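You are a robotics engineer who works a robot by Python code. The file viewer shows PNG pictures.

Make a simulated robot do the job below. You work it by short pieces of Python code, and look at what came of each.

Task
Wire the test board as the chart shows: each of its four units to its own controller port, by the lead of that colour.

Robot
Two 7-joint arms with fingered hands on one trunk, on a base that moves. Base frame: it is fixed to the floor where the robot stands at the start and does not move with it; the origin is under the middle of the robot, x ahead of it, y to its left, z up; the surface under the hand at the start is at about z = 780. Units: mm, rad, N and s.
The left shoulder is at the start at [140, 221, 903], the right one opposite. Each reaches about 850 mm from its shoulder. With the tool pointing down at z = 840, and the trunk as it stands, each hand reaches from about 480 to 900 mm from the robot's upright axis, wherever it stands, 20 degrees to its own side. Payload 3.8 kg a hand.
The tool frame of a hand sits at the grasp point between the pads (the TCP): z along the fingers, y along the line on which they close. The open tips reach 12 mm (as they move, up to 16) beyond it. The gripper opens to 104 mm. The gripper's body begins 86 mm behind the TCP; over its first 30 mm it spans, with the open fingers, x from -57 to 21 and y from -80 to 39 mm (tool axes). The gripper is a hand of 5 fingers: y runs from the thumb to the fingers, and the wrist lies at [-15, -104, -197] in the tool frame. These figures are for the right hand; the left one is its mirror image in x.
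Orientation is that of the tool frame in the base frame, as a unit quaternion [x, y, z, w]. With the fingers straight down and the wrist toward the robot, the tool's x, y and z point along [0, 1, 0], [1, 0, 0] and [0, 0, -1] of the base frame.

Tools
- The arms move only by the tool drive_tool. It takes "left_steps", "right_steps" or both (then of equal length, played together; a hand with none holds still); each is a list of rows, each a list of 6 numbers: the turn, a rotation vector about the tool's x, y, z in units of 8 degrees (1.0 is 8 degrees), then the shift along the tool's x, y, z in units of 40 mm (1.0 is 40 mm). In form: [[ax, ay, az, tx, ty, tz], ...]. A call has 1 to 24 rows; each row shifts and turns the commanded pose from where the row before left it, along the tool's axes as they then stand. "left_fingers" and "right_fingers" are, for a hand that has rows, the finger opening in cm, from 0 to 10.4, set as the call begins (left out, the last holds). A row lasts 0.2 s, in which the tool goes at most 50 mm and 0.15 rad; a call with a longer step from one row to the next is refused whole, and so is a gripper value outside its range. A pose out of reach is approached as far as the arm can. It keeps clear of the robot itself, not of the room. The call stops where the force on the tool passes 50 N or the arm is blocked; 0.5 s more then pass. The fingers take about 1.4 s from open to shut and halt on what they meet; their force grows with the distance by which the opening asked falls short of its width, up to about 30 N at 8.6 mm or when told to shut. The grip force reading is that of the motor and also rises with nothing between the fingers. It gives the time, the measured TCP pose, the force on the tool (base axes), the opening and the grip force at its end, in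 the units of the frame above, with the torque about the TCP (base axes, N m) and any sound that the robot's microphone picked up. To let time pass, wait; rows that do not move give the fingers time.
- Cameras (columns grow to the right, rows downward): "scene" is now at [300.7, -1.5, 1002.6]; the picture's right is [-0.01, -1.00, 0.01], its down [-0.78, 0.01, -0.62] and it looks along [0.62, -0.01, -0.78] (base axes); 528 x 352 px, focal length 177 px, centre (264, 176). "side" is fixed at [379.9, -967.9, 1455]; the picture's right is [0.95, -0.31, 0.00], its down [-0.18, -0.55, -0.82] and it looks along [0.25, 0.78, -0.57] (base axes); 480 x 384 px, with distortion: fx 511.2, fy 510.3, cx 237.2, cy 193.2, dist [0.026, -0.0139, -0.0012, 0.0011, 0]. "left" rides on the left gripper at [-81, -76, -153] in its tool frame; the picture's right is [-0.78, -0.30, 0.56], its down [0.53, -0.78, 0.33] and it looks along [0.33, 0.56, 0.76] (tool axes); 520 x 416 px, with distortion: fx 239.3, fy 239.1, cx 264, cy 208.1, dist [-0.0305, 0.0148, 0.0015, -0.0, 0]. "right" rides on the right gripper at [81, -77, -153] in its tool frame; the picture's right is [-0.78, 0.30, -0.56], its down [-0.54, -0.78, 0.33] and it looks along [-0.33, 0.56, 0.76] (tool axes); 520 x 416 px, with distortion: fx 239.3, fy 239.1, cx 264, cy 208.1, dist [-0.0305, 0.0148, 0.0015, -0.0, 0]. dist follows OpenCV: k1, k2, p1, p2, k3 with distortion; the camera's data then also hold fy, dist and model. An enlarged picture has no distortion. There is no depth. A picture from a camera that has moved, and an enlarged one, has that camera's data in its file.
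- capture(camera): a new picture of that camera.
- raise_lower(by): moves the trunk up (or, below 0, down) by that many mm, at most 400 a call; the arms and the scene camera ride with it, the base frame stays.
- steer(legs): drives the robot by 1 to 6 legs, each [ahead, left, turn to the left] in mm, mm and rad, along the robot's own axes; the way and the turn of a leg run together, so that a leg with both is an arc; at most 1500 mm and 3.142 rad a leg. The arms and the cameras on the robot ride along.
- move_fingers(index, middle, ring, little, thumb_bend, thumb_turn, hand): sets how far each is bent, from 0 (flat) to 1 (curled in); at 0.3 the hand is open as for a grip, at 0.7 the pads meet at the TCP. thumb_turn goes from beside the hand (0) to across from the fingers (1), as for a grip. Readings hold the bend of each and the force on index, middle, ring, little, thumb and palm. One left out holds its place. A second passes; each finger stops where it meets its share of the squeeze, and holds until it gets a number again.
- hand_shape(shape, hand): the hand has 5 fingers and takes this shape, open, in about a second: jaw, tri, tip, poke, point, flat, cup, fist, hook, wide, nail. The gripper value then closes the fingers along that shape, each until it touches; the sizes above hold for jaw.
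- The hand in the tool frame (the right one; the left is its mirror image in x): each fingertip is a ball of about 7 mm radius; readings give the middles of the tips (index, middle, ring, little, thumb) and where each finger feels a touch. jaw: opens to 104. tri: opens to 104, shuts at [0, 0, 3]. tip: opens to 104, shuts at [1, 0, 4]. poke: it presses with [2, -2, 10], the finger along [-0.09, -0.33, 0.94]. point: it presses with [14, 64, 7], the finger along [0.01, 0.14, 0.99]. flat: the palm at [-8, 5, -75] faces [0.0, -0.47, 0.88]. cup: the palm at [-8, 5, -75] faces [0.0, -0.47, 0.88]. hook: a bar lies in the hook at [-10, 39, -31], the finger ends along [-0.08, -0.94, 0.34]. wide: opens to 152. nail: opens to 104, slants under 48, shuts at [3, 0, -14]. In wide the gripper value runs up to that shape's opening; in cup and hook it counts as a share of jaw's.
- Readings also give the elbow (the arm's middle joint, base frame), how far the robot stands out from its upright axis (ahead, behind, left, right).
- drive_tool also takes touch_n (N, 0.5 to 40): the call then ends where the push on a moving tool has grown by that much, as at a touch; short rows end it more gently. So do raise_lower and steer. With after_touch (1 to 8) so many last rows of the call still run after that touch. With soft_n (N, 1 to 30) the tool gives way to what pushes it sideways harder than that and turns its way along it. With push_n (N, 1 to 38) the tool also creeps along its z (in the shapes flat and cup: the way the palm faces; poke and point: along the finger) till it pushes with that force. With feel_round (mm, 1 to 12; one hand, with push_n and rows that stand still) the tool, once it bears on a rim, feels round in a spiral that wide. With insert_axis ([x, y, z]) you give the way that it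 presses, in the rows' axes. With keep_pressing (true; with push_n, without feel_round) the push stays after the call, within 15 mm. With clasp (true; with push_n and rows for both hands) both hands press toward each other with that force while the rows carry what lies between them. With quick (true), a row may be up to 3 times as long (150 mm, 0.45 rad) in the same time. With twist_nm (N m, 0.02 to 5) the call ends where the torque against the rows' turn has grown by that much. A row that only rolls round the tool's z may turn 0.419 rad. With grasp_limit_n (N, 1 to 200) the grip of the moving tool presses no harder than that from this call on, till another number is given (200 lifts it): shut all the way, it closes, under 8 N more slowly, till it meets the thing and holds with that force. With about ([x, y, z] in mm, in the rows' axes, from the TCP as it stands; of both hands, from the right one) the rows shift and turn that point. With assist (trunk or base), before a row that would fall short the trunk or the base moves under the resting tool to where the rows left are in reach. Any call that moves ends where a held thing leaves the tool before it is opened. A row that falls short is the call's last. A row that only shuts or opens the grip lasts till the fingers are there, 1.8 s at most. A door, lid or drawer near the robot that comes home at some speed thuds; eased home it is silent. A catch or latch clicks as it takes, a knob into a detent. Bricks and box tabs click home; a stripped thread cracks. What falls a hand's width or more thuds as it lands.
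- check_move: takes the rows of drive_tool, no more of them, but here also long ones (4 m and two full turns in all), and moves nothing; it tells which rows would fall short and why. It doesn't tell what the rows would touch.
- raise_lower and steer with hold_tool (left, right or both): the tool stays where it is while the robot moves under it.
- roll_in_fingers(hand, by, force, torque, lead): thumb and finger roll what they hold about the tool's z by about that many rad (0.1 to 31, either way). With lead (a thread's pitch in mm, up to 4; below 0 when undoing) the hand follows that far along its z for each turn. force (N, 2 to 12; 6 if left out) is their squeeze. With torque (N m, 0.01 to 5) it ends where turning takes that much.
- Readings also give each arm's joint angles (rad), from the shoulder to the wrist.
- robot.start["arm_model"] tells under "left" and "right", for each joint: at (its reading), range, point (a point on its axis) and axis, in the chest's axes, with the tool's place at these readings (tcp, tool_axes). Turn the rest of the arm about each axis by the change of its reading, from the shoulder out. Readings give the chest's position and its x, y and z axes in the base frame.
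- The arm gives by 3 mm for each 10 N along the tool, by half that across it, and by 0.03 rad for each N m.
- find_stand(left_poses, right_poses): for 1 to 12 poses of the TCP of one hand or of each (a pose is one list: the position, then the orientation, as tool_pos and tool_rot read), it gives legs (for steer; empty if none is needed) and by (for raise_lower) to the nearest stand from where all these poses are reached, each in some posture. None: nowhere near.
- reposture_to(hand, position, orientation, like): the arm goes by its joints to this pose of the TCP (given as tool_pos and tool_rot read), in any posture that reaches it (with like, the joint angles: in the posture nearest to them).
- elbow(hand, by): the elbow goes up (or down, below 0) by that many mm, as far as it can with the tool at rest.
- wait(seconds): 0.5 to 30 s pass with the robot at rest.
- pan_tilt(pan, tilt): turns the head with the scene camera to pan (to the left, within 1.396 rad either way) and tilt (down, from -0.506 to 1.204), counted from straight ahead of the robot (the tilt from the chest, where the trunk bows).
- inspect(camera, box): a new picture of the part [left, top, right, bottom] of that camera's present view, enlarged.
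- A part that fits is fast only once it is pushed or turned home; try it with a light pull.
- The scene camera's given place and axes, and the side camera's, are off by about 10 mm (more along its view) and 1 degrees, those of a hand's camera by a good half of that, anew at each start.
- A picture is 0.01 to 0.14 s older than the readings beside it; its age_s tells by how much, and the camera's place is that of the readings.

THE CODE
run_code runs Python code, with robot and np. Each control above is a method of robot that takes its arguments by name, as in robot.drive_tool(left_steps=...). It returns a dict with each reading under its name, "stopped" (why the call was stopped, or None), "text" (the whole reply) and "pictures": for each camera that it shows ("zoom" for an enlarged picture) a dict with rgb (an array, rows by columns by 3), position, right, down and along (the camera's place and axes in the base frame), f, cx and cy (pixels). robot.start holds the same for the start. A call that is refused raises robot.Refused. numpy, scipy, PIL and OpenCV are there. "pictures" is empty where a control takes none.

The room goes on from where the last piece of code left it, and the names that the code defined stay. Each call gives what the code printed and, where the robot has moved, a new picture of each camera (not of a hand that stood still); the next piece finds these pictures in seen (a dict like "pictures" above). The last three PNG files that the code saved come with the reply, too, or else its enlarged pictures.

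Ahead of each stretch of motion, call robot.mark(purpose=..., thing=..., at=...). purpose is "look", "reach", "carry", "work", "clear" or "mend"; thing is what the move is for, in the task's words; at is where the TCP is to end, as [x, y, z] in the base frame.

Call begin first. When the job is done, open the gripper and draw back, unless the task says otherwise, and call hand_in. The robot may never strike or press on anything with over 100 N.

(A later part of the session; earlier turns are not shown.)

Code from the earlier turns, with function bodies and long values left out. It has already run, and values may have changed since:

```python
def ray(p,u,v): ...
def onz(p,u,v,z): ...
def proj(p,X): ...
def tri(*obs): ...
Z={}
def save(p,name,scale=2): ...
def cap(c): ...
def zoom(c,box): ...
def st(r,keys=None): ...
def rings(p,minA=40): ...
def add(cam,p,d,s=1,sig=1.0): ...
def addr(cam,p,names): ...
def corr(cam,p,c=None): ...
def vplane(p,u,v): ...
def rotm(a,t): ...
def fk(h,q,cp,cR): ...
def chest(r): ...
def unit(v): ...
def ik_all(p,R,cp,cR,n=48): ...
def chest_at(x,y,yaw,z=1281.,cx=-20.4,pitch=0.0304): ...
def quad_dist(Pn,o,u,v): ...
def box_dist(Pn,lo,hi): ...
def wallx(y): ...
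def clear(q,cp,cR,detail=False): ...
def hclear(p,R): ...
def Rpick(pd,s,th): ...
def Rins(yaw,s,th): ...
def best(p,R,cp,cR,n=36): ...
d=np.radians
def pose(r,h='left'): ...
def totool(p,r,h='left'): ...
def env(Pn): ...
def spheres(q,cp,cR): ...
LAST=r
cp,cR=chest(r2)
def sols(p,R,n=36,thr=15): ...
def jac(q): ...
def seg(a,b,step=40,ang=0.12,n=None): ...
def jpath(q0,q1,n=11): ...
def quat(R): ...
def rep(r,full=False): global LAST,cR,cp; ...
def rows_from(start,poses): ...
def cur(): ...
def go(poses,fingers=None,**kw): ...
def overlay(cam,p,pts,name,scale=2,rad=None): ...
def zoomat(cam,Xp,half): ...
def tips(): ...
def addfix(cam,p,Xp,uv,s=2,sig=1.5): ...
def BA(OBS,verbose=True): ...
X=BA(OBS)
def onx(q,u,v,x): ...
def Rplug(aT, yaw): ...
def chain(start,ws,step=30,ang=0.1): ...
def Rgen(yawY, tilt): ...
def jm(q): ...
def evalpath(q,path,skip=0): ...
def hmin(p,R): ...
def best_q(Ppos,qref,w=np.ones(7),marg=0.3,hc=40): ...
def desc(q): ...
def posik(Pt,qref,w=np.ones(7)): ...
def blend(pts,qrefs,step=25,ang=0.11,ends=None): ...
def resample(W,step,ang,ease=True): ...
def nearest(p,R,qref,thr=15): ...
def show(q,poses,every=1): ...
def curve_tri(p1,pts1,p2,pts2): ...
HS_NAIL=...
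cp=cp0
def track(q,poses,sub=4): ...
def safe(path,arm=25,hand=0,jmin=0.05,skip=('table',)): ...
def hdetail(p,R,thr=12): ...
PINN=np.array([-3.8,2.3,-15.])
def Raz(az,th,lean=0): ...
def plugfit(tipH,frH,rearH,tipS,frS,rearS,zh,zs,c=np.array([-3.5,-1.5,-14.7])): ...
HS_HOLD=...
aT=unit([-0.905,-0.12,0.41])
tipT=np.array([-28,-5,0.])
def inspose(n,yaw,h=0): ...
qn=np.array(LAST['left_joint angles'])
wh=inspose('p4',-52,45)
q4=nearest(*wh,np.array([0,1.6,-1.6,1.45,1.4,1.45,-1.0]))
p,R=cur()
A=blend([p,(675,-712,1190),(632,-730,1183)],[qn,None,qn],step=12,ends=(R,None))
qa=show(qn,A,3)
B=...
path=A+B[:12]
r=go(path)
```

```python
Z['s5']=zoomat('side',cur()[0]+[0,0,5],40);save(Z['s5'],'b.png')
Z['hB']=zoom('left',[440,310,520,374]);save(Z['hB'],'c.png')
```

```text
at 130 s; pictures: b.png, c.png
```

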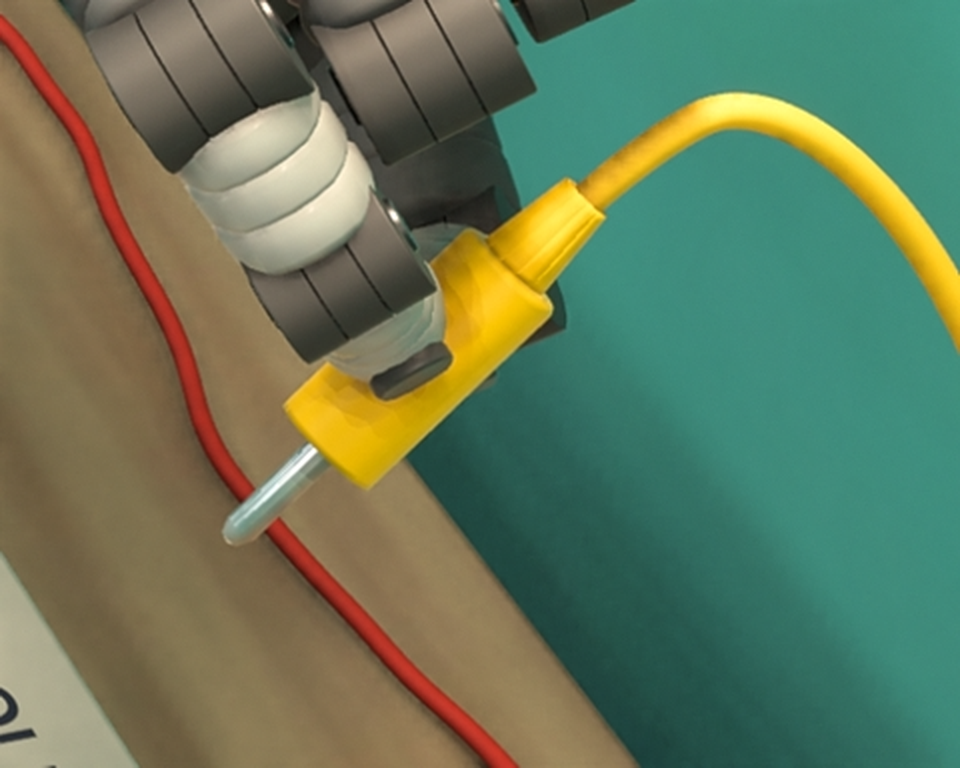

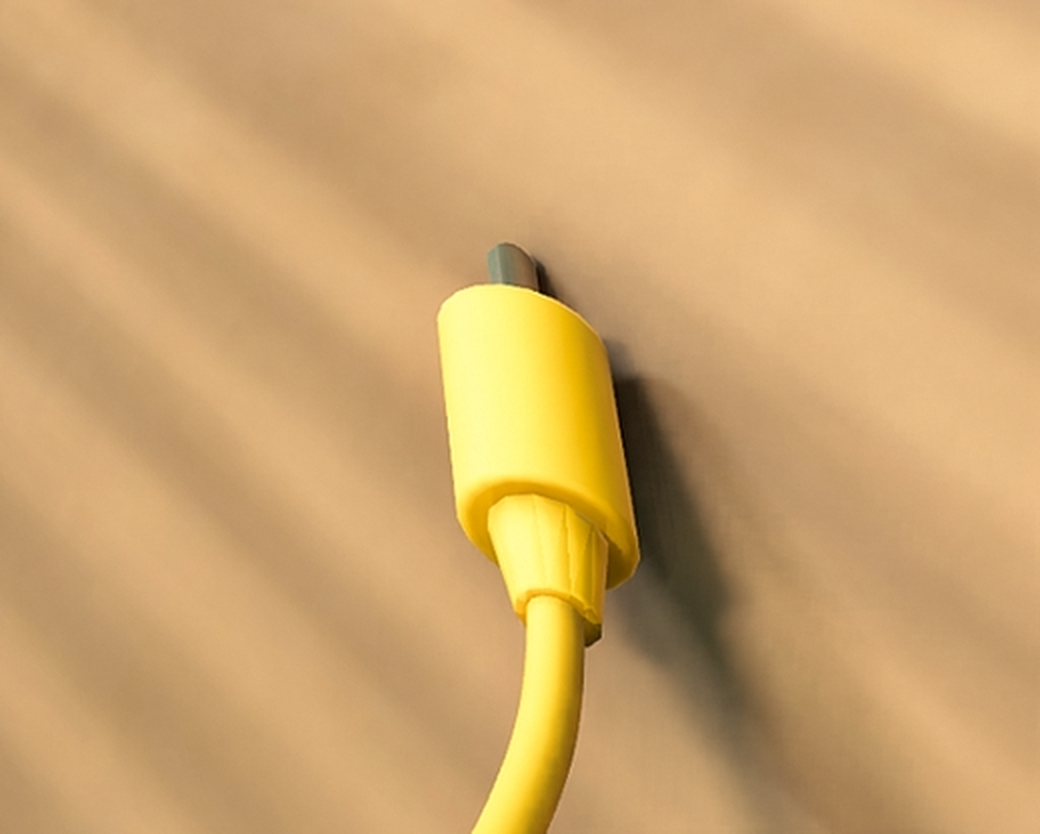

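```python
tipT,aT=plugfit((778,344),(646,386),(316,494),(227,538),(326,445),(586,196),Z['h5'],Z['s5'])
print('B',tri((corr('left',Z['hB']),510/2,248/2),(corr('scene',Z['c14']),504/2,488/2)),tri((corr('left',Z['hB']),556/2,612/2),(corr('scene',Z['c14']),432/2,468/2)))
```

```text
[-28.94  -5.8   -0.69] [0.6, 0.6]
[-15.63  -4.01  -4.62] [0.5, 0.5]
[ 18.88  -0.08 -15.51] [0.1, 0.1]
axis [-0.95 -0.11  0.29] theta 72.8 off pinch [ 1.84 -1.04  5.55] tip dist 28.747638473823073
B (array([ 675.75, -718.9 ,  781.24]), [0.8, 0.8]) (array([ 698.03, -677.73,  797.35]), [0.5, 0.5])
at 130 s; pictures: none, as the robot has not moved
```

```python
def inspose(n,yaw,h=0,a=None):
    R=Rplug(aT if a is None else a,d(yaw));return X[n]*[1,1,0]+[0,0,820+h]-R@tipT,R
aU=unit([-np.sin(d(68.5)),-0.05,np.cos(d(68.5))])
for yaw in(-55,-50,-45):
    w=inspose('p4',yaw,-13,aU);b_=best(*w,cp,cR,48);print(yaw,hdetail(*w,10),int(b_[0]))
wh=inspose('p4',-50,24,aU)
qn=np.array(LAST['left_joint angles']);q4=nearest(*wh,np.array([0,1.6,-1.6,1.45,1.4,1.45,-1.0]))
B=blend([cur()[0],(690,-480,990),(703,-425,930),wh[0]],[qn,None,None,q4],step=15,ang=0.07,ends=(cur()[1],wh[1]))
safe(B,hand=12)
r=go(B)
print(LAST['left_fingertips'],r.get('left_touch'))
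Z['h5']=zoom('left',[220,180,340,300]);save(Z['h5'],'a.png')
Z['s5']=zoomat('side',X['p4']+[0,0,40],40);save(Z['s5'],'b.png')
```

```text
-55 [('table', [-87.6, -88.0, -168.0], 3), ('board', [-87.6, -88.0, -168.0], -2), ('board', [-2.0, -35.0, -21.0], 7)] 50
-50 [('table', [-87.6, -88.0, -168.0], 3), ('board', [-2.0, -35.0, -21.0], 7)] 41
-45 [('table', [-87.6, -88.0, -168.0], 3), ('board', [-2.0, -35.0, -21.0], 7), ('board', [-3.0, 30.0, -16.0], 10)] 32
check: rows 19 arm 44 hand 22 jm 0.57 err 0.0 q_end [ 0.25  1.65 -1.9   1.59  1.58  1.42 -1.23]
t 134.7 stop None | p [ 706.6 -397.9  869.9] F [-0.2, -0.7, -0.6] w 4.5 g 7.4 ff [6.9, 0.1, 0.0, 0.0, 6.9, 0.1]
   q [ 0.24  1.65 -1.9   1.59  1.58  1.42 -1.23] el [627.4, -225.4, 1276.0] chart 44 hand board 22 chest [ 111.8 -176.5 1282.6]
    {"left joints allow a turn about the tool's z of": [1.222, -2.793]}
[[-4.4, 7.9, -13.2], [7.4, -1.9, -57.6], [26.3, -4.0, -66.3], [36.9, -5.6, -69.0], [-3.5, -13.0, -15.4]] [[-2.6, 3.0, -10.0], None, None, None, [-3.3, -8.2, -12.0]]
at 135 s; pictures: scene, left, side, a.png, b.png
```

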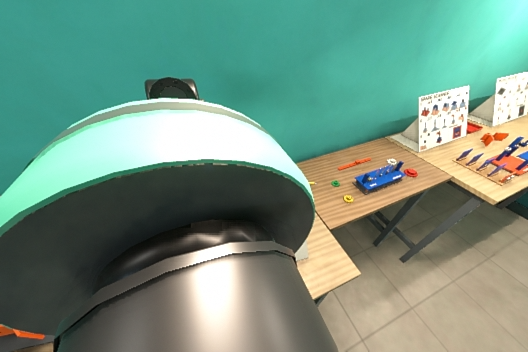

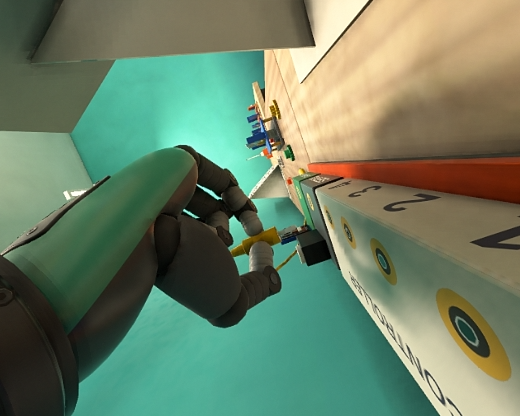

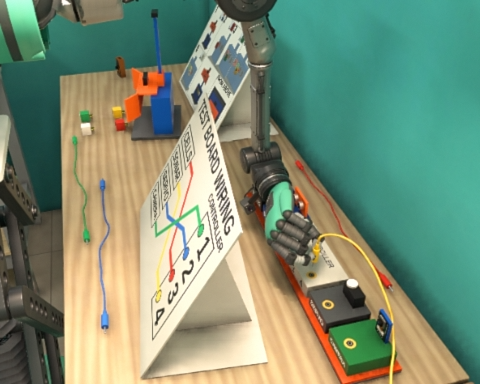

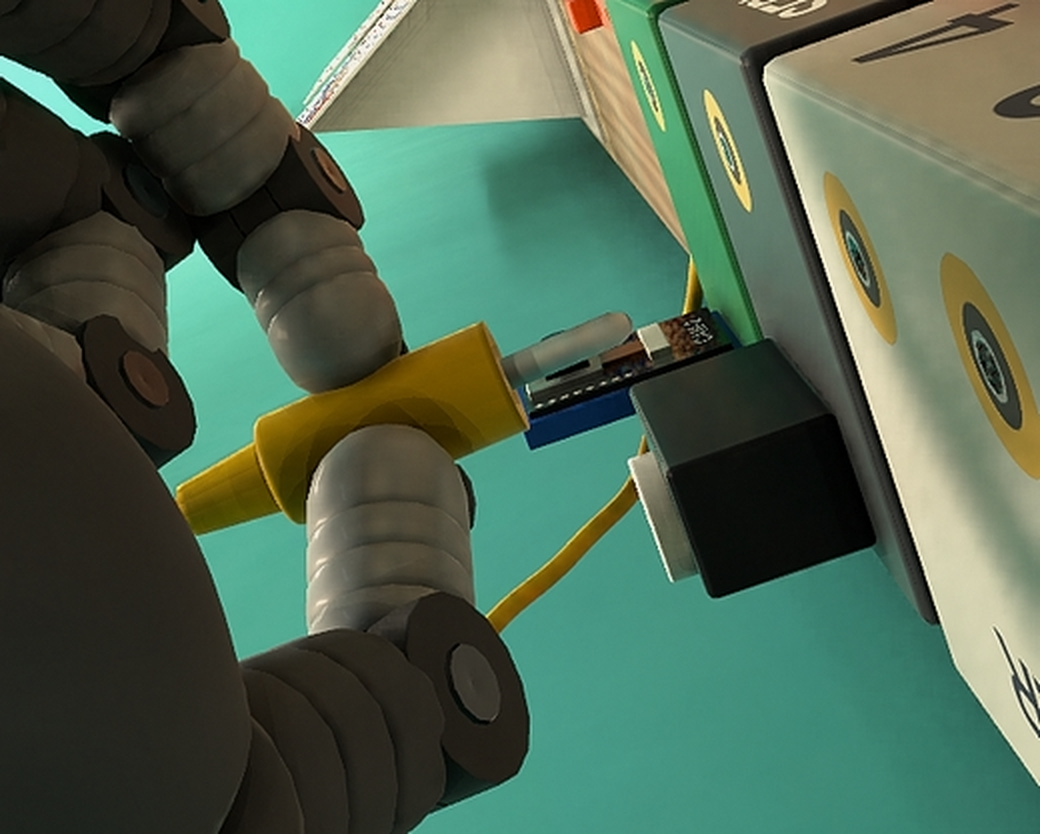

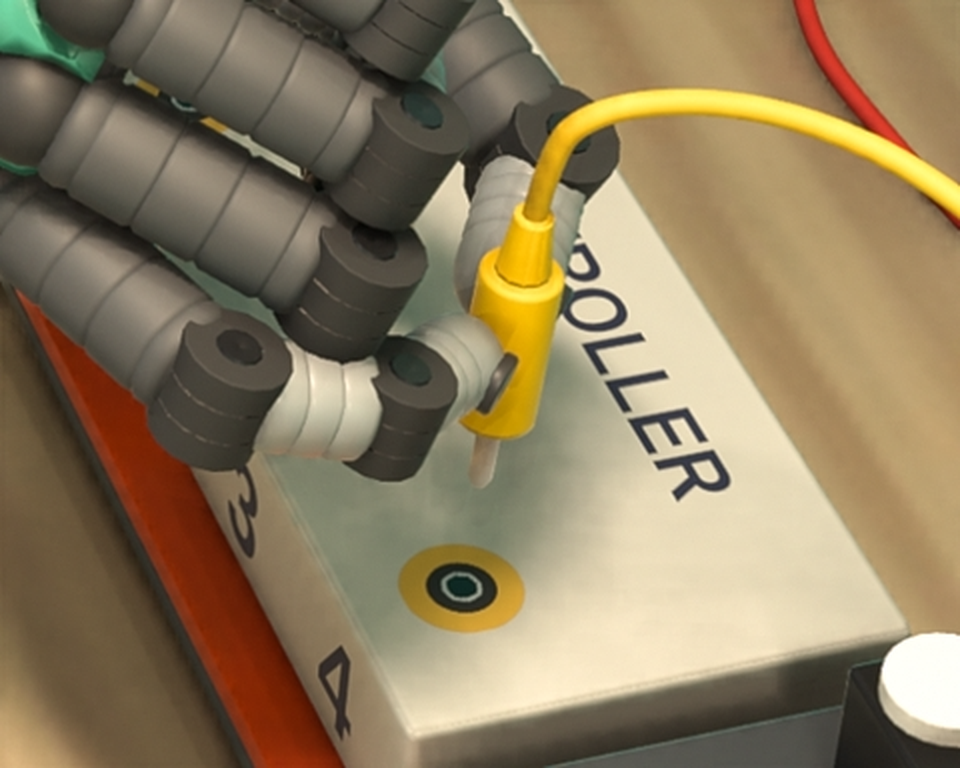

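```python
def rel(zh,zs,tipH,tipS,rearH,rearS,sockH,sockS):
    h=corr('left',zh);s=corr('side',zs);f=lambda a,b:tri((h,a[0]/2-.25,a[1]/2-.25),(s,b[0]/2-.25,b[1]/2-.25))
    t,e1=f(tipH,tipS);b,e2=f(rearH,rearS);k,e3=f(sockH,sockS);a=unit(t-b);p,R=cur()
    print('tip',t,e1,'sock',k,e3,'rear',e2,'len',np.linalg.norm(t-b).round(1));print('tip-sock',t-k,'axis',a,'tilt',np.degrees(np.arccos(-a[2])).round(1),'aT',R.T@a,'theta',np.degrees(np.arctan2(-(R.T@a)[0],(R.T@a)[2])).round(1),'tipT',R.T@(t-p))
    return t,a,k
t,a,k=rel(Z['h5'],Z['s5'],(631,322),(480,486),(186,508),(535,215),(859,258),(461,587))
print(X['p4'],corr('left',Z['h5'])['position'])
```

```text
tip [ 702.52 -389.63  842.9 ] [0.4, 0.4] sock [ 703.23 -386.23  819.75] [0.4, 0.4] rear [0.3, 0.3] len 50.2
tip-sock [-0.7  -3.4  23.15] axis [-0.07  0.01 -1.  ] tilt 3.8 aT [-0.95 -0.    0.32] theta 71.4 tipT [-28.28  -3.51   1.51]
[ 702.99 -386.14  819.44] [ 663.02 -223.76  849.68]
at 135 s; pictures: none, as the robot has not moved
```

```python
robot.mark(purpose='work',thing='yellow lead, plug into controller port 4',at=[707,-394,834])
p,R=cur();dl=(k-t)+[0,0,3.5]
path=chain((p,R),[(p+dl*[1,1,0.6],R),(p+dl,R)],step=5)
r=go(path)
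Z['h5']=zoom('left',[250,190,330,270]);save(Z['h5'],'a.png')
Z['s5']=zoomat('side',X['p4']+[0,0,25],40);save(Z['s5'],'b.png')
```

```text
t 136.2 stop None | p [ 709.  -394.2  852. ] F [0.1, 0.9, 0.5] w 4.8 g 7.7 ff [7.2, 0.0, 0.0, 0.0, 7.3, 0.0]
   q [ 0.23  1.58 -1.91  1.52  1.61  1.44 -1.23] el [624.2, -235.6, 1257.2] chart 43 hand board 14 chest [ 111.8 -176.5 1282.6]
    {"left joints allow a turn about the tool's z of": [1.396, -2.793]}
at 136 s; pictures: scene, left, side, a.png, b.png
```

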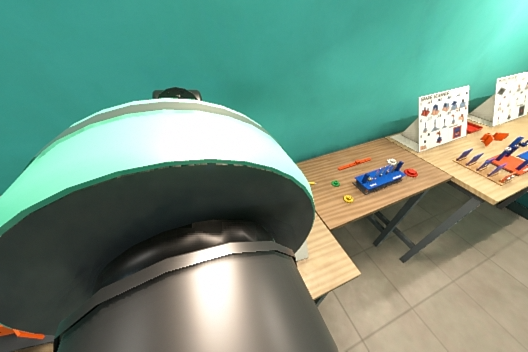

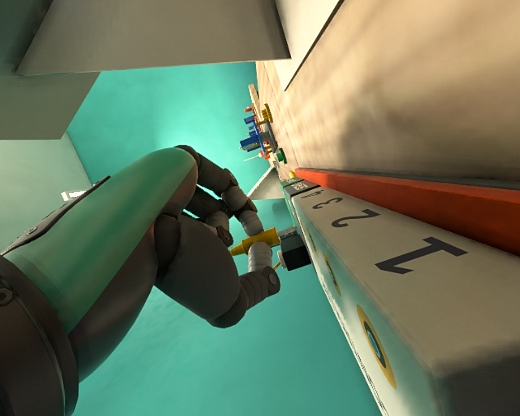

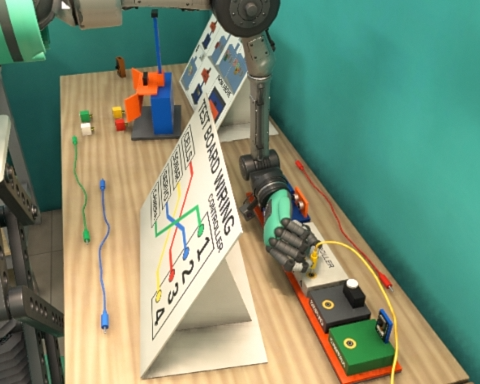

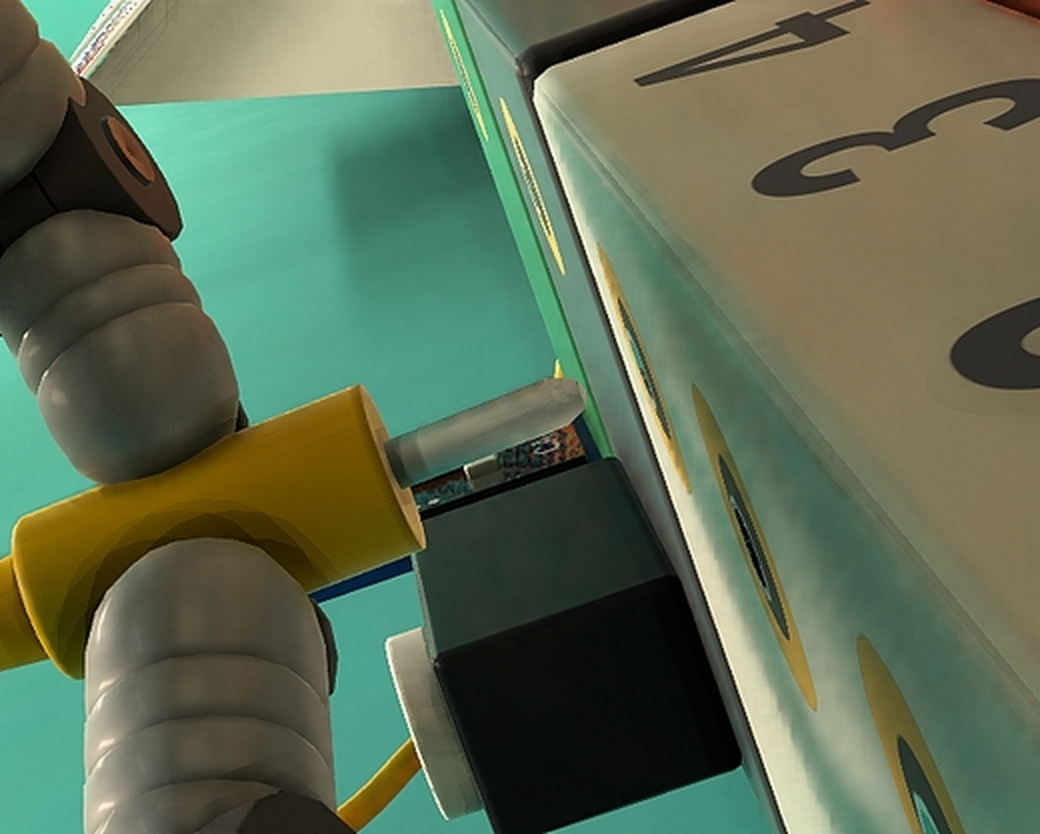

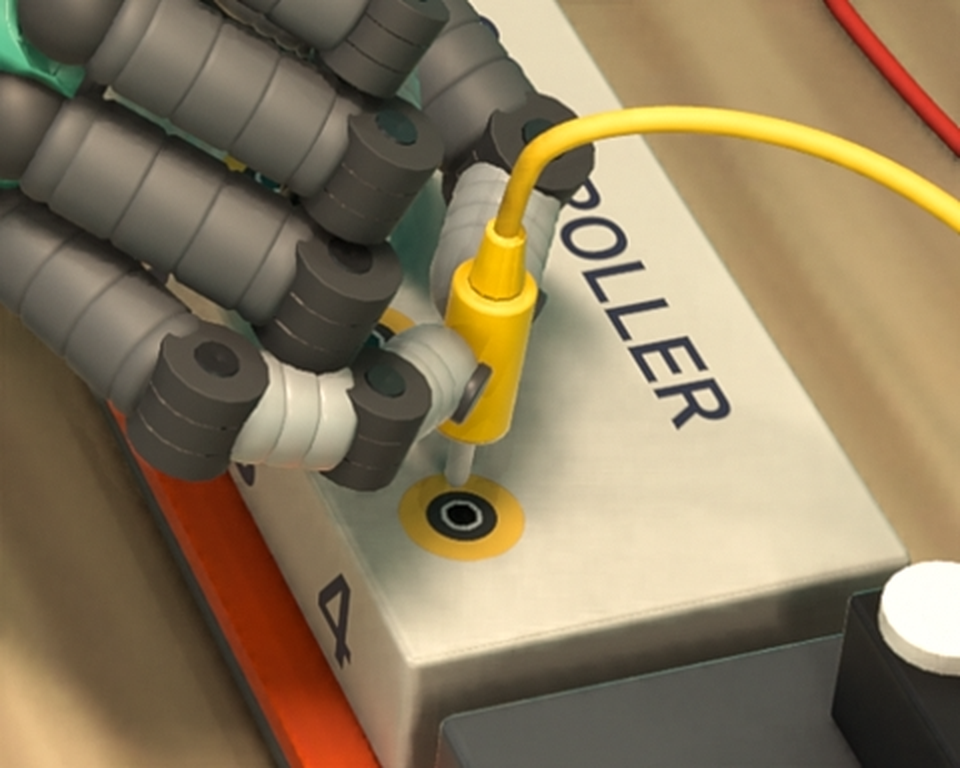

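```python
t,a,k=rel(Z['h5'],Z['s5'],(583,393),(457.5,487),(391,467),(466,425),(644.5,367.5),(461,515))
```

```text
tip [ 703.09 -384.23  823.42] [0.2, 0.2] sock [ 703.28 -385.64  818.97] [0.1, 0.1] rear [0.8, 0.8] len 13.5
tip-sock [-0.19  1.42  4.45] axis [-0.01  0.06 -1.  ] tilt 3.5 aT [-0.95 -0.08  0.31] theta 71.6 tipT [-30.66  -3.27  -0.22]
at 136 s; pictures: none, as the robot has not moved
```

```python
p,R=cur();p1=p+[0.2,-1.7,-1.5]
path=[(p+[0.2,-1.7,-0.5],R),(p1,R)]+seg((p1,R),(p1+[0,0,-11],R),step=1.5)
r=go(path,touch_n=3)
print(LAST['left_fingertips'],r.get('left_touch'))
Z['h5']=zoom('left',[250,190,330,270]);save(Z['h5'],'a.png')
Z['s5']=zoomat('side',X['p4']+[0,0,25],40);save(Z['s5'],'b.png')
```

```text
t 138.8 stop stopped in row 10 (left hand): the force on the tool changed by as much as was asked; the commanded pose now lies on the row's line, as far along as the tool got | p [ 708.9 -396.2  842.4] F [-0.2, 0.0, -0.9] w 4.7 g 11.0 ff [9.3, 0.0, 0.2, 0.1, 9.1, 0.0]
   q [ 0.22  1.55 -1.91  1.48  1.62  1.45 -1.22] el [623.3, -237.4, 1242.8] chart 41 hand table 11 chest [ 111.8 -176.6 1282.5]
    {"left joints allow a turn about the tool's z of": [1.396, -2.793], 'stopped in row 10 (left hand)': "the force on the tool changed by as much as was asked; the commanded pose now lies on the row's line, as far along as the tool got"}
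[[-4.8, 8.2, -12.9], [7.4, -1.9, -57.6], [26.3, -4.0, -66.3], [36.9, -5.6, -69.0], [-2.8, -12.1, -15.9]] [[-4.2, 3.0, -9.3], None, None, None, [-2.8, -6.5, -11.1]]
at 139 s; pictures: scene, left, side, a.png, b.png
```

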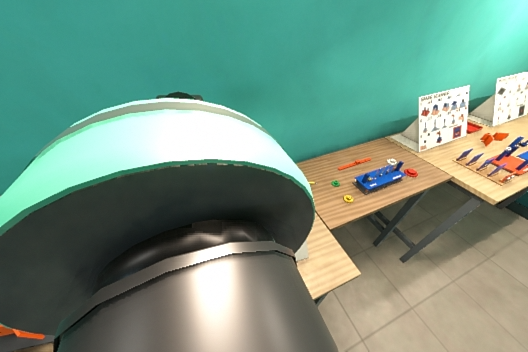

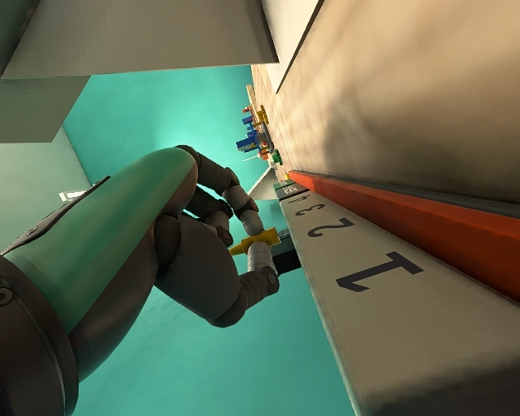

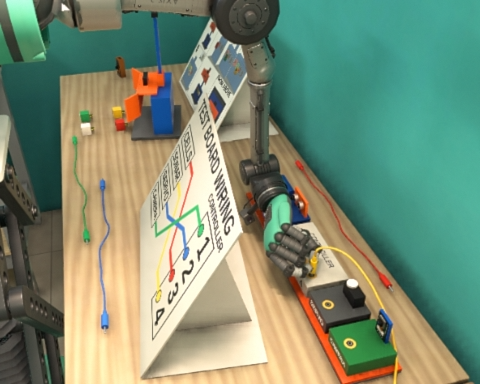

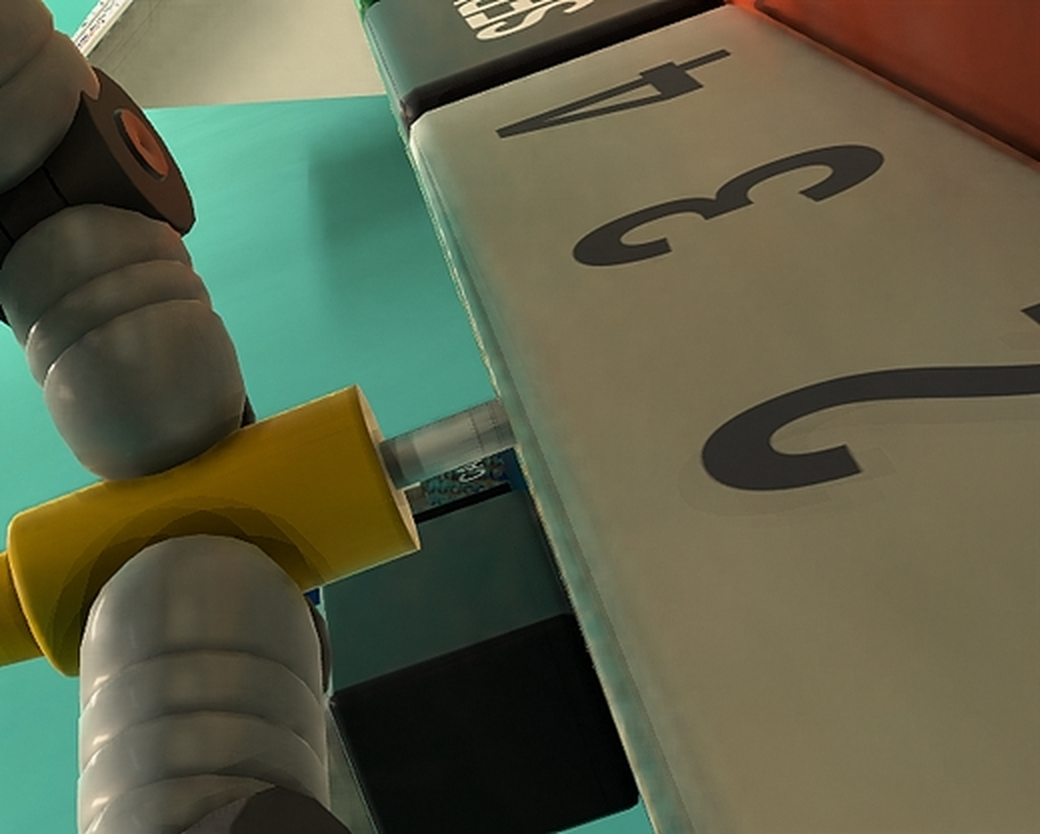

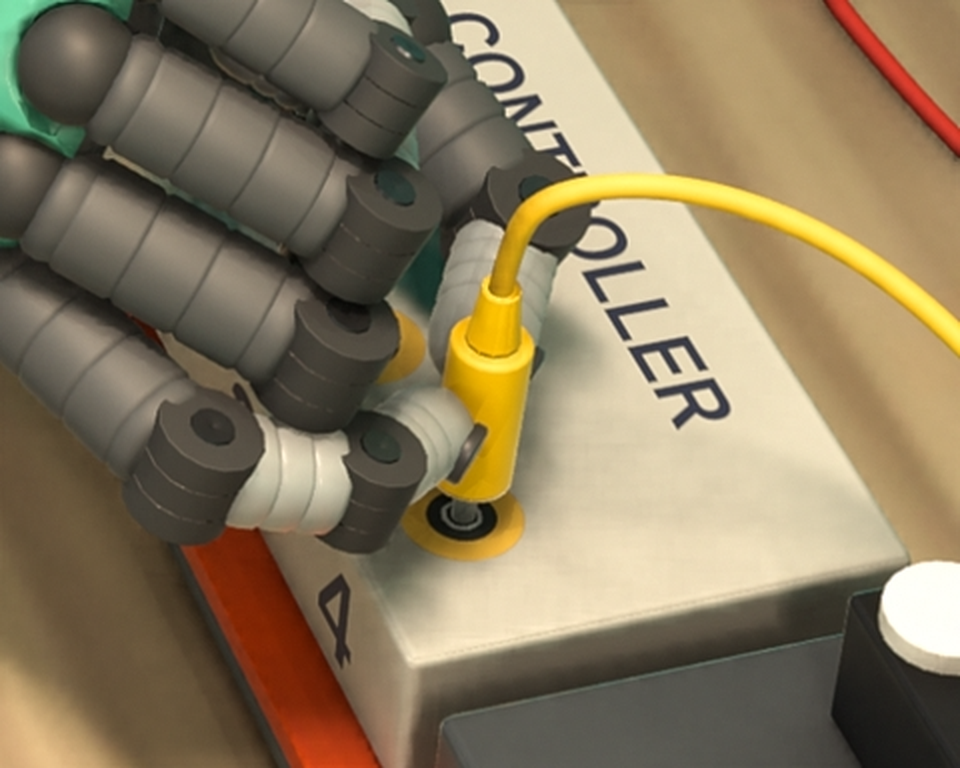

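```python
p,R=cur()
path=seg((p,R),(p+[-0.5,0,-11.5],R),step=1.3)
r=go(path,touch_n=12)
print(LAST['left_fingertips'],r.get('left_touch'))
Z['h5']=zoom('left',[230,190,310,270]);save(Z['h5'],'a.png')
Z['s5']=zoomat('side',X['p4']+[0,0,25],40);save(Z['s5'],'b.png')
```

```text
t 141.1 stop None | p [ 708.2 -396.2  833. ] F [-0.8, 1.7, 8.6] w 5.1 g 17.1 ff [16.3, 0.0, 0.0, 0.0, 15.6, 0.0]
   q [ 0.21  1.51 -1.91  1.44  1.63  1.45 -1.22] el [618.8, -233.3, 1232.0] chart 41 hand table 2 chest [ 111.3 -175.7 1282.3]
    {"left joints allow a turn about the tool's z of": [1.396, -3.665]}
[[-3.8, 8.4, -14.6], [8.4, -2.4, -58.7], [26.3, -4.0, -66.3], [36.9, -5.6, -69.0], [-2.4, -11.8, -15.7]] [[-2.1, 4.6, -10.9], None, None, None, [-1.9, -6.8, -11.5]]
at 141 s; pictures: scene, left, side, a.png, b.png
```

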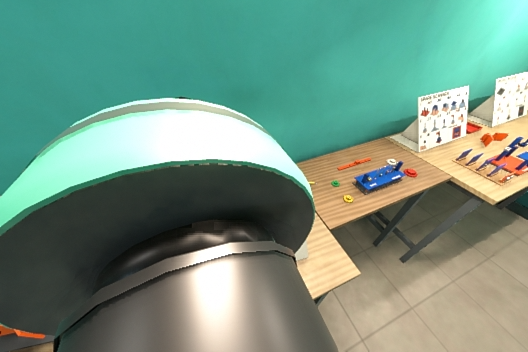

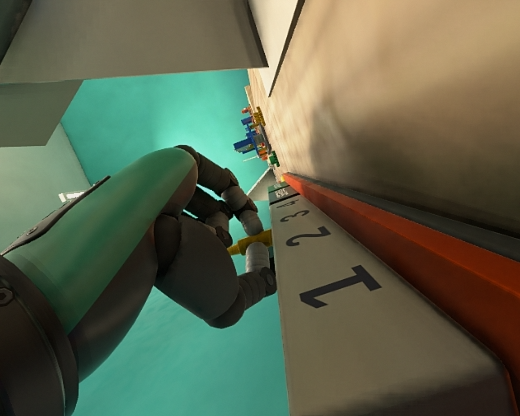

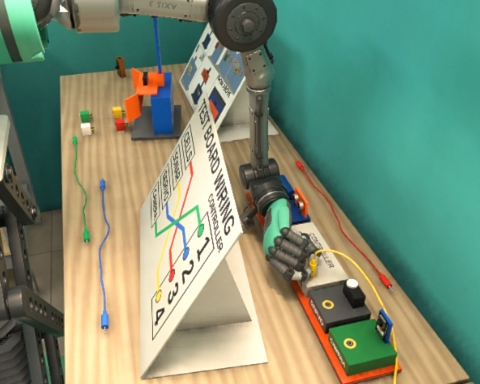

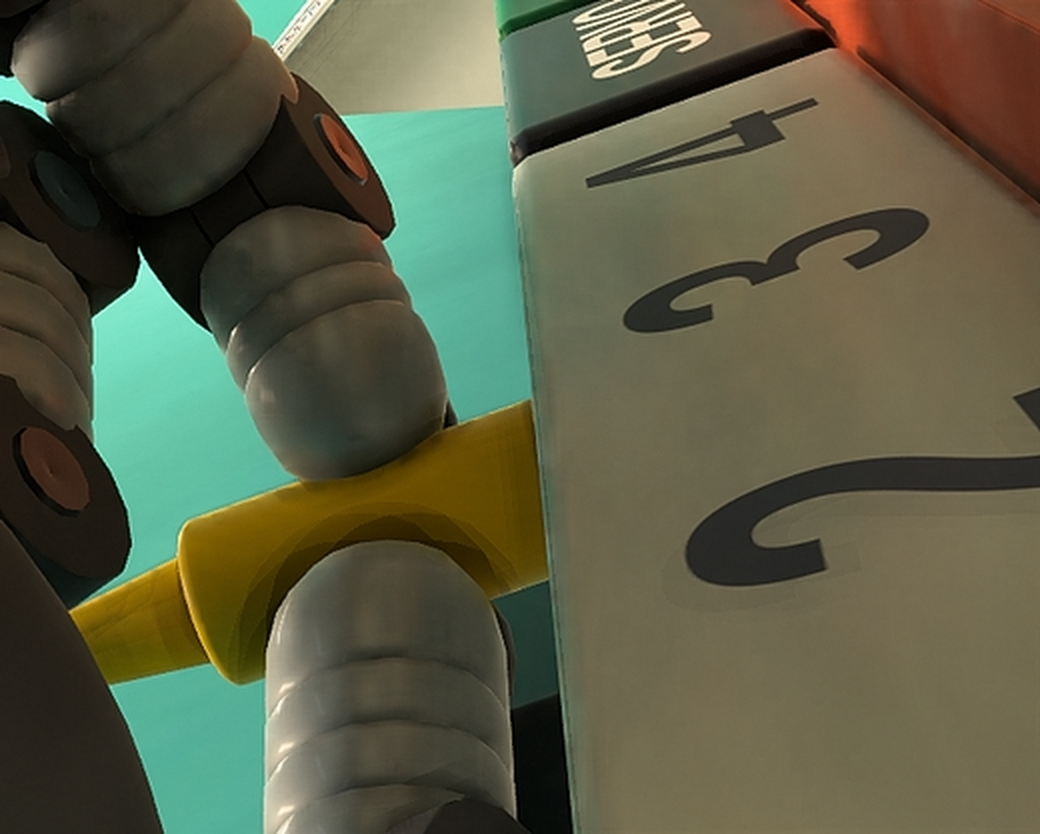

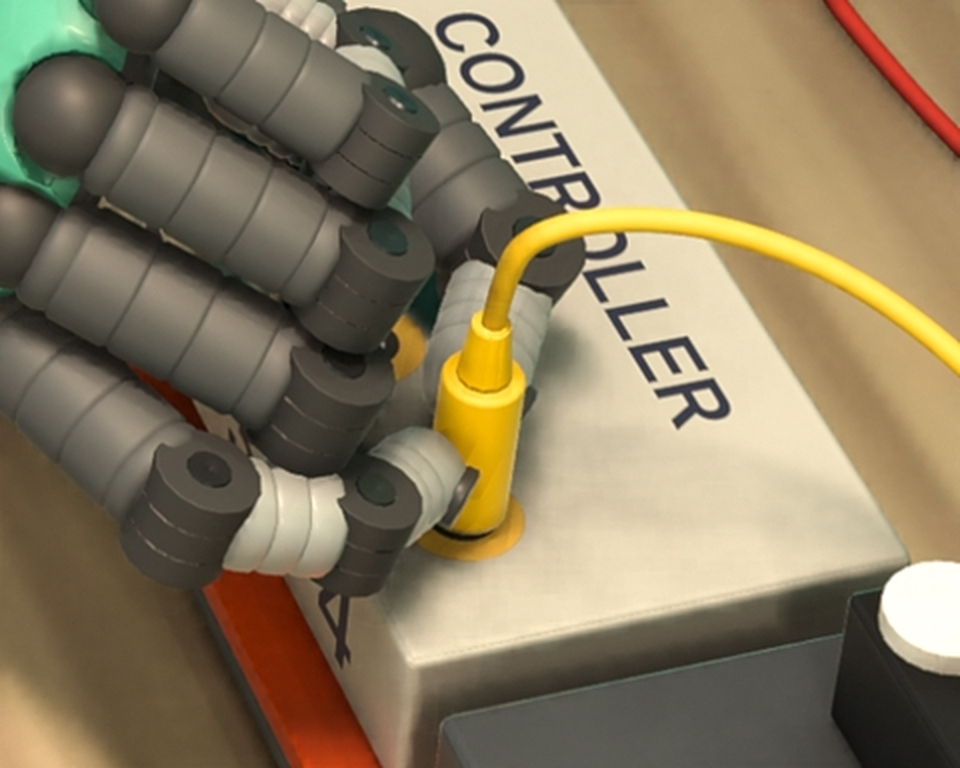

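```python
p,R=cur()
path=seg((p,R),(p+[0,0,-5],R),step=1.0)
r=go(path,touch_n=9)
print(LAST['left_fingertips'],r.get('left_touch'),LAST['left_torque'])
Z['s5']=zoomat('side',X['p4']+[0,0,25],40);save(Z['s5'],'b.png')
```

```text
t 142.3 stop None | p [ 707.9 -393.5  831. ] F [0.5, 1.5, 11.0] w 5.0 g 17.4 ff [16.4, 0.1, 0.0, 0.0, 17.3, 0.0]
   q [ 0.21  1.5  -1.91  1.43  1.63  1.46 -1.22] el [619.1, -234.9, 1230.5] chart 40 hand table -1 chest [ 111.3 -175.3 1282.4]
    {"left joints allow a turn about the tool's z of": [1.396, -3.665], 'heard': 'snap'}
[[-3.8, 8.4, -14.6], [8.4, -2.4, -58.7], [26.3, -4.0, -66.3], [36.9, -5.6, -69.0], [-1.4, -12.1, -15.2]] [[-1.8, 4.3, -10.7], None, None, None, [-1.6, -7.9, -10.8]] [0.11, 0.02, 0.0]
at 142 s; pictures: scene, side, b.png
```

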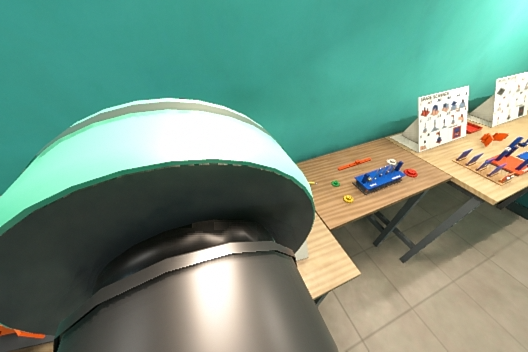

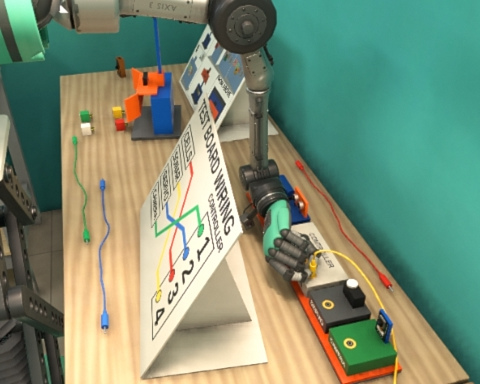

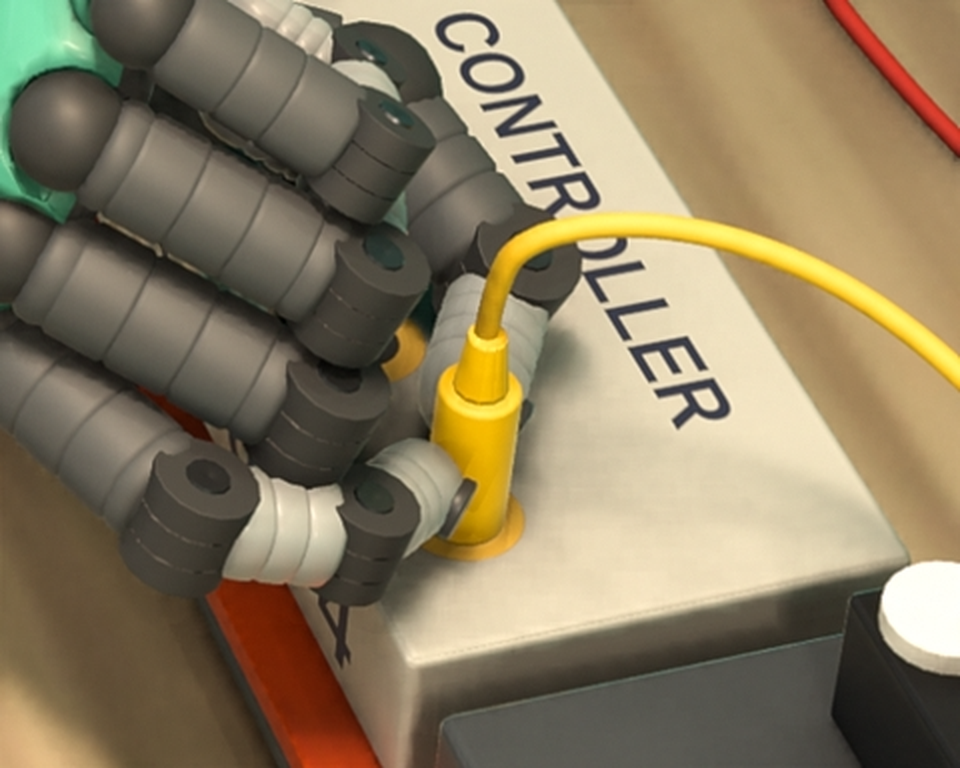

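```python
p,R=cur()
path=seg((p,R),(p+[0,0,4.8],R),step=1.6);path+=[path[-1]]*2
r=go(path)
Z['s5']=zoomat('side',X['p4']+[0,0,25],40);save(Z['s5'],'b.png')
```

```text
t 143.4 stop None | p [ 708.8 -395.2  831.2] F [1.3, 1.1, 2.2] w 5.0 g 16.8 ff [16.1, 0.0, 0.1, 0.1, 17.1, 0.1]
   q [ 0.21  1.51 -1.9   1.44  1.63  1.45 -1.22] el [622.4, -234.2, 1235.4] chart 41 hand table 0 chest [ 112.2 -174.5 1281.9]
    {"left joints allow a turn about the tool's z of": [1.396, -3.665]}
at 143 s; pictures: scene, side, b.png
```

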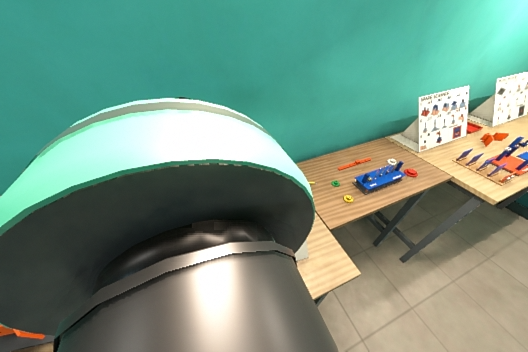

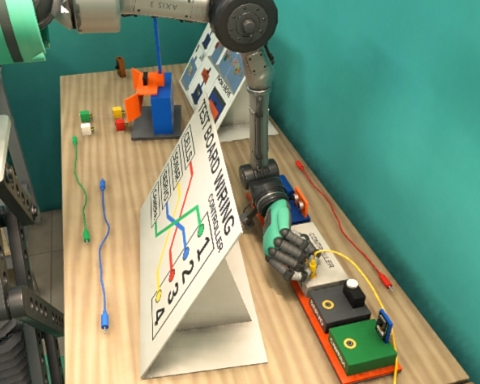

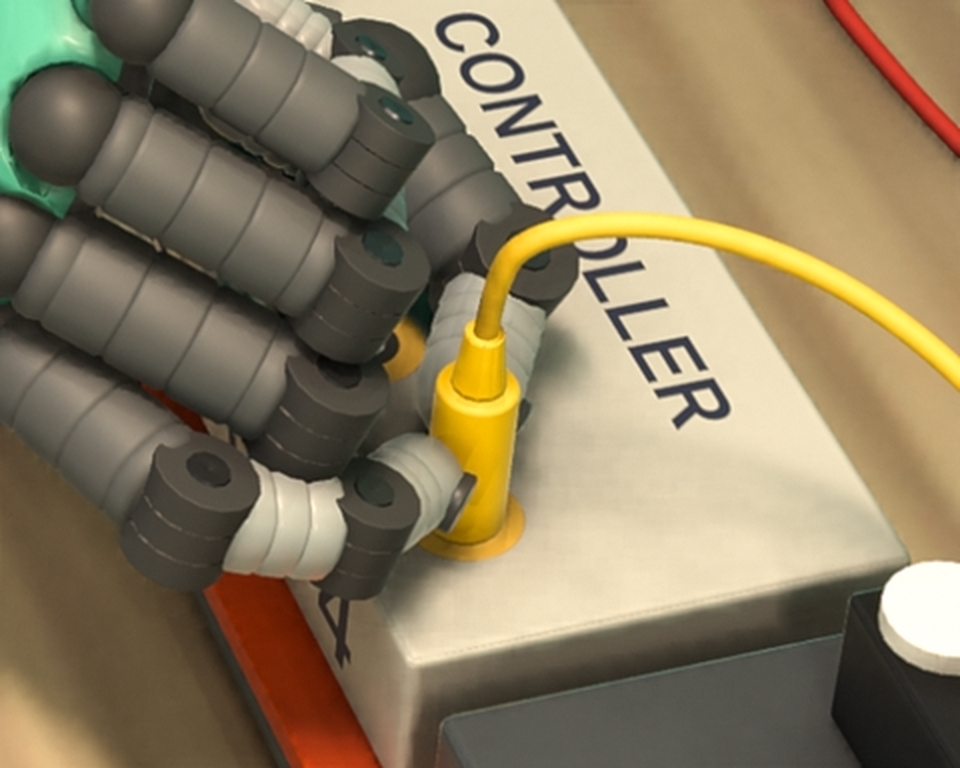

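```python
p,R=cur()
path=seg((p,R),(p+[0,0,2.8],R),step=1.4);path+=[path[-1]]*2
r=go(path)
Z['s5']=zoomat('side',X['p4']+[0,0,25],40);save(Z['s5'],'b.png')
Z['c14']=zoom('scene',[290,160,350,200]);save(Z['c14'],'c.png')
```

```text
t 144.3 stop None | p [ 707.3 -396.   831.8] F [-0.5, 3.6, -1.8] w 4.6 g 17.0 ff [16.7, 0.0, 0.0, 0.0, 17.1, 0.0]
   q [ 0.21  1.51 -1.9   1.45  1.63  1.45 -1.22] el [620.3, -235.3, 1236.6] chart 41 hand table 1 chest [ 112.6 -174.5 1281.9]
    {"left joints allow a turn about the tool's z of": [1.396, -3.665]}
at 144 s; pictures: scene, side, b.png, c.png
```

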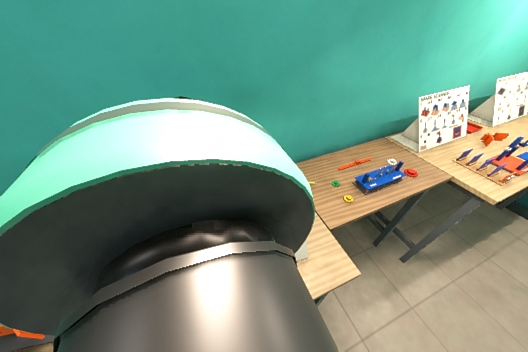

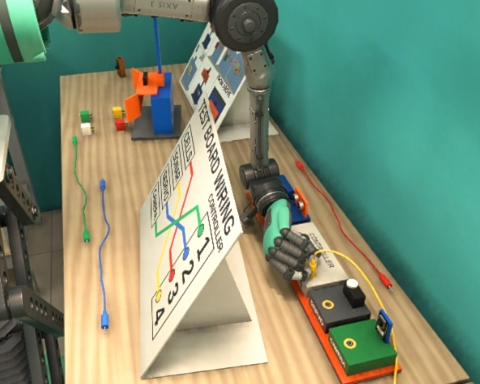

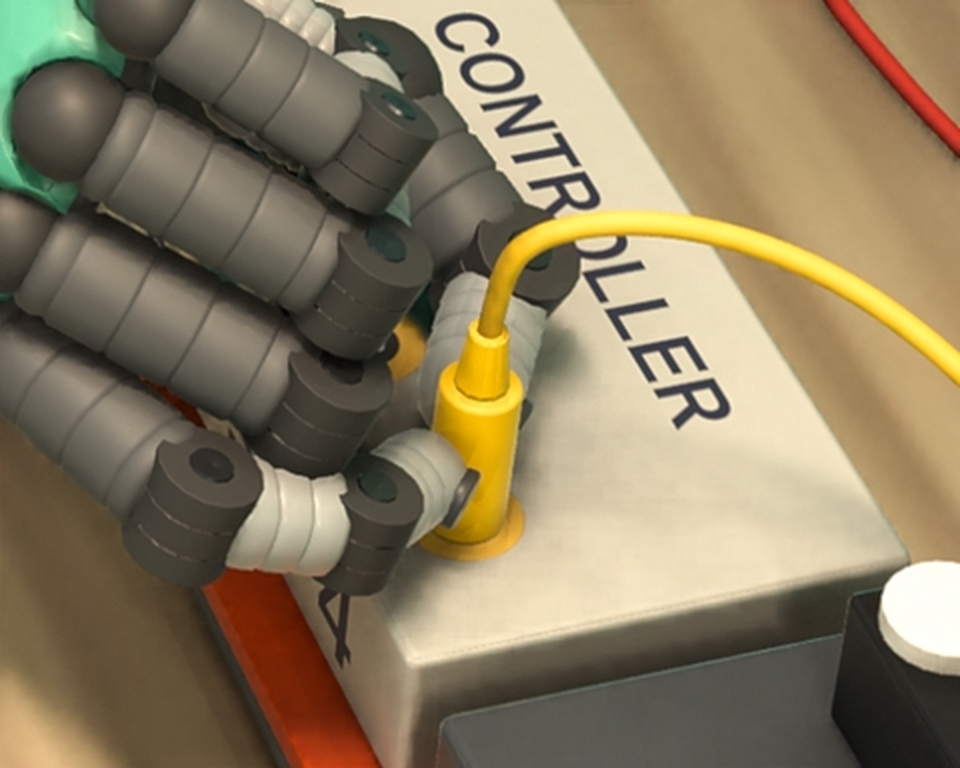

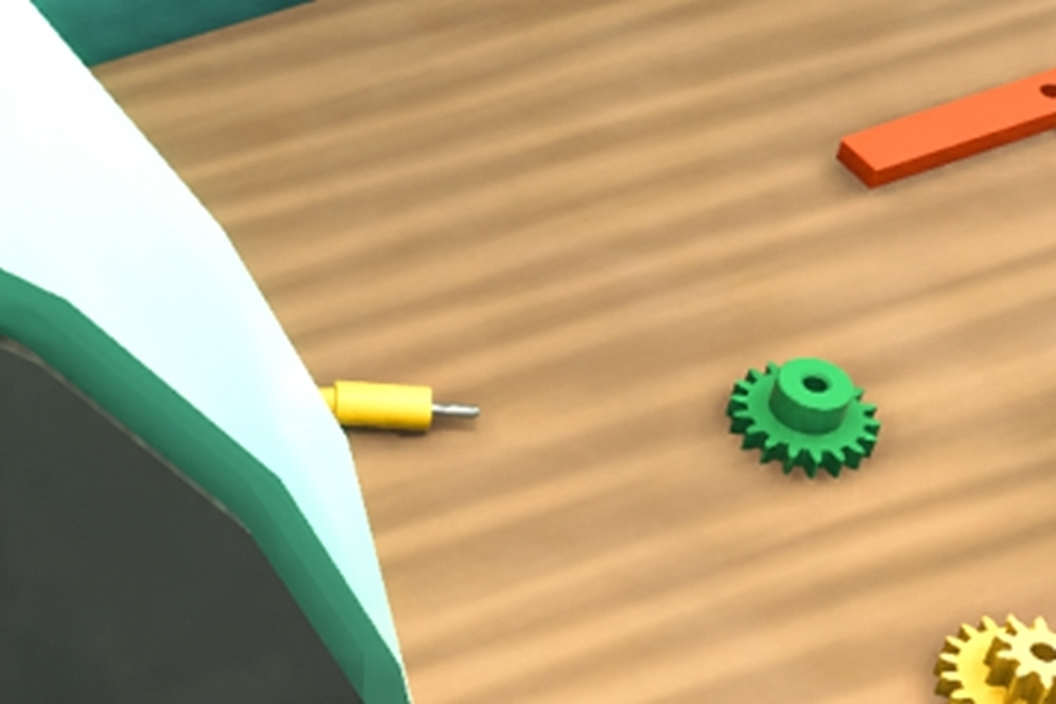

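```python
c=corr('scene',Z['c14']);tipB=onz(c,480/2,411/2,785);rb=onz(c,335/2,402/2,785);pd=unit((tipB-rb)*[1,1,0]);azB=np.arctan2(pd[1],pd[0]);print(tipB,rb,np.degrees(azB))
HS=HS_NAIL
TH=d(58);Rn=Raz(azB,TH);gB=tipB-pd*30;gB[2]=790;pB=gB-Rn@PINN;print(gB,hdetail(pB,Rn,15))
for c_,q in sols(pB,Rn,36):
    if q[0]<1.2: print(int(c_),q,fk('left',q,cp,cR)[2][3].round())
```

```text
[ 667.76 -714.04  785.  ] [ 688.08 -680.23  785.  ] -120.99511324482225
[ 683.21 -688.33  790.  ] [('table', [-2.0, -38.0, -21.0], 4), ('table', [-3.0, 36.0, -16.0], 1), ('table', [10.0, 34.0, -27.0], 3), ('table', [26.0, 31.0, -35.0], 1), ('table', [42.0, 25.0, -45.0], 1), ('table', [42.0, 0.0, -45.0], 2)]
29 [ 0.37  1.14 -0.98  1.06  0.16 -0.2   2.29] [ 585. -297. 1151.]
42 [ 0.58  1.18 -1.32  1.06 -0.1  -0.2   2.7 ] [ 588. -312. 1167.]
46 [ 0.83  1.19 -1.7   1.06  2.82  0.22 -0.05] [ 587. -329. 1183.]
49 [ 1.06  1.16 -2.06  1.06 -0.49 -0.25 -2.87] [ 584. -347. 1196.]
49 [ 1.06  1.16 -2.06  1.06  2.65  0.25  0.28] [ 584. -347. 1196.]
at 144 s; pictures: none, as the robot has not moved
```

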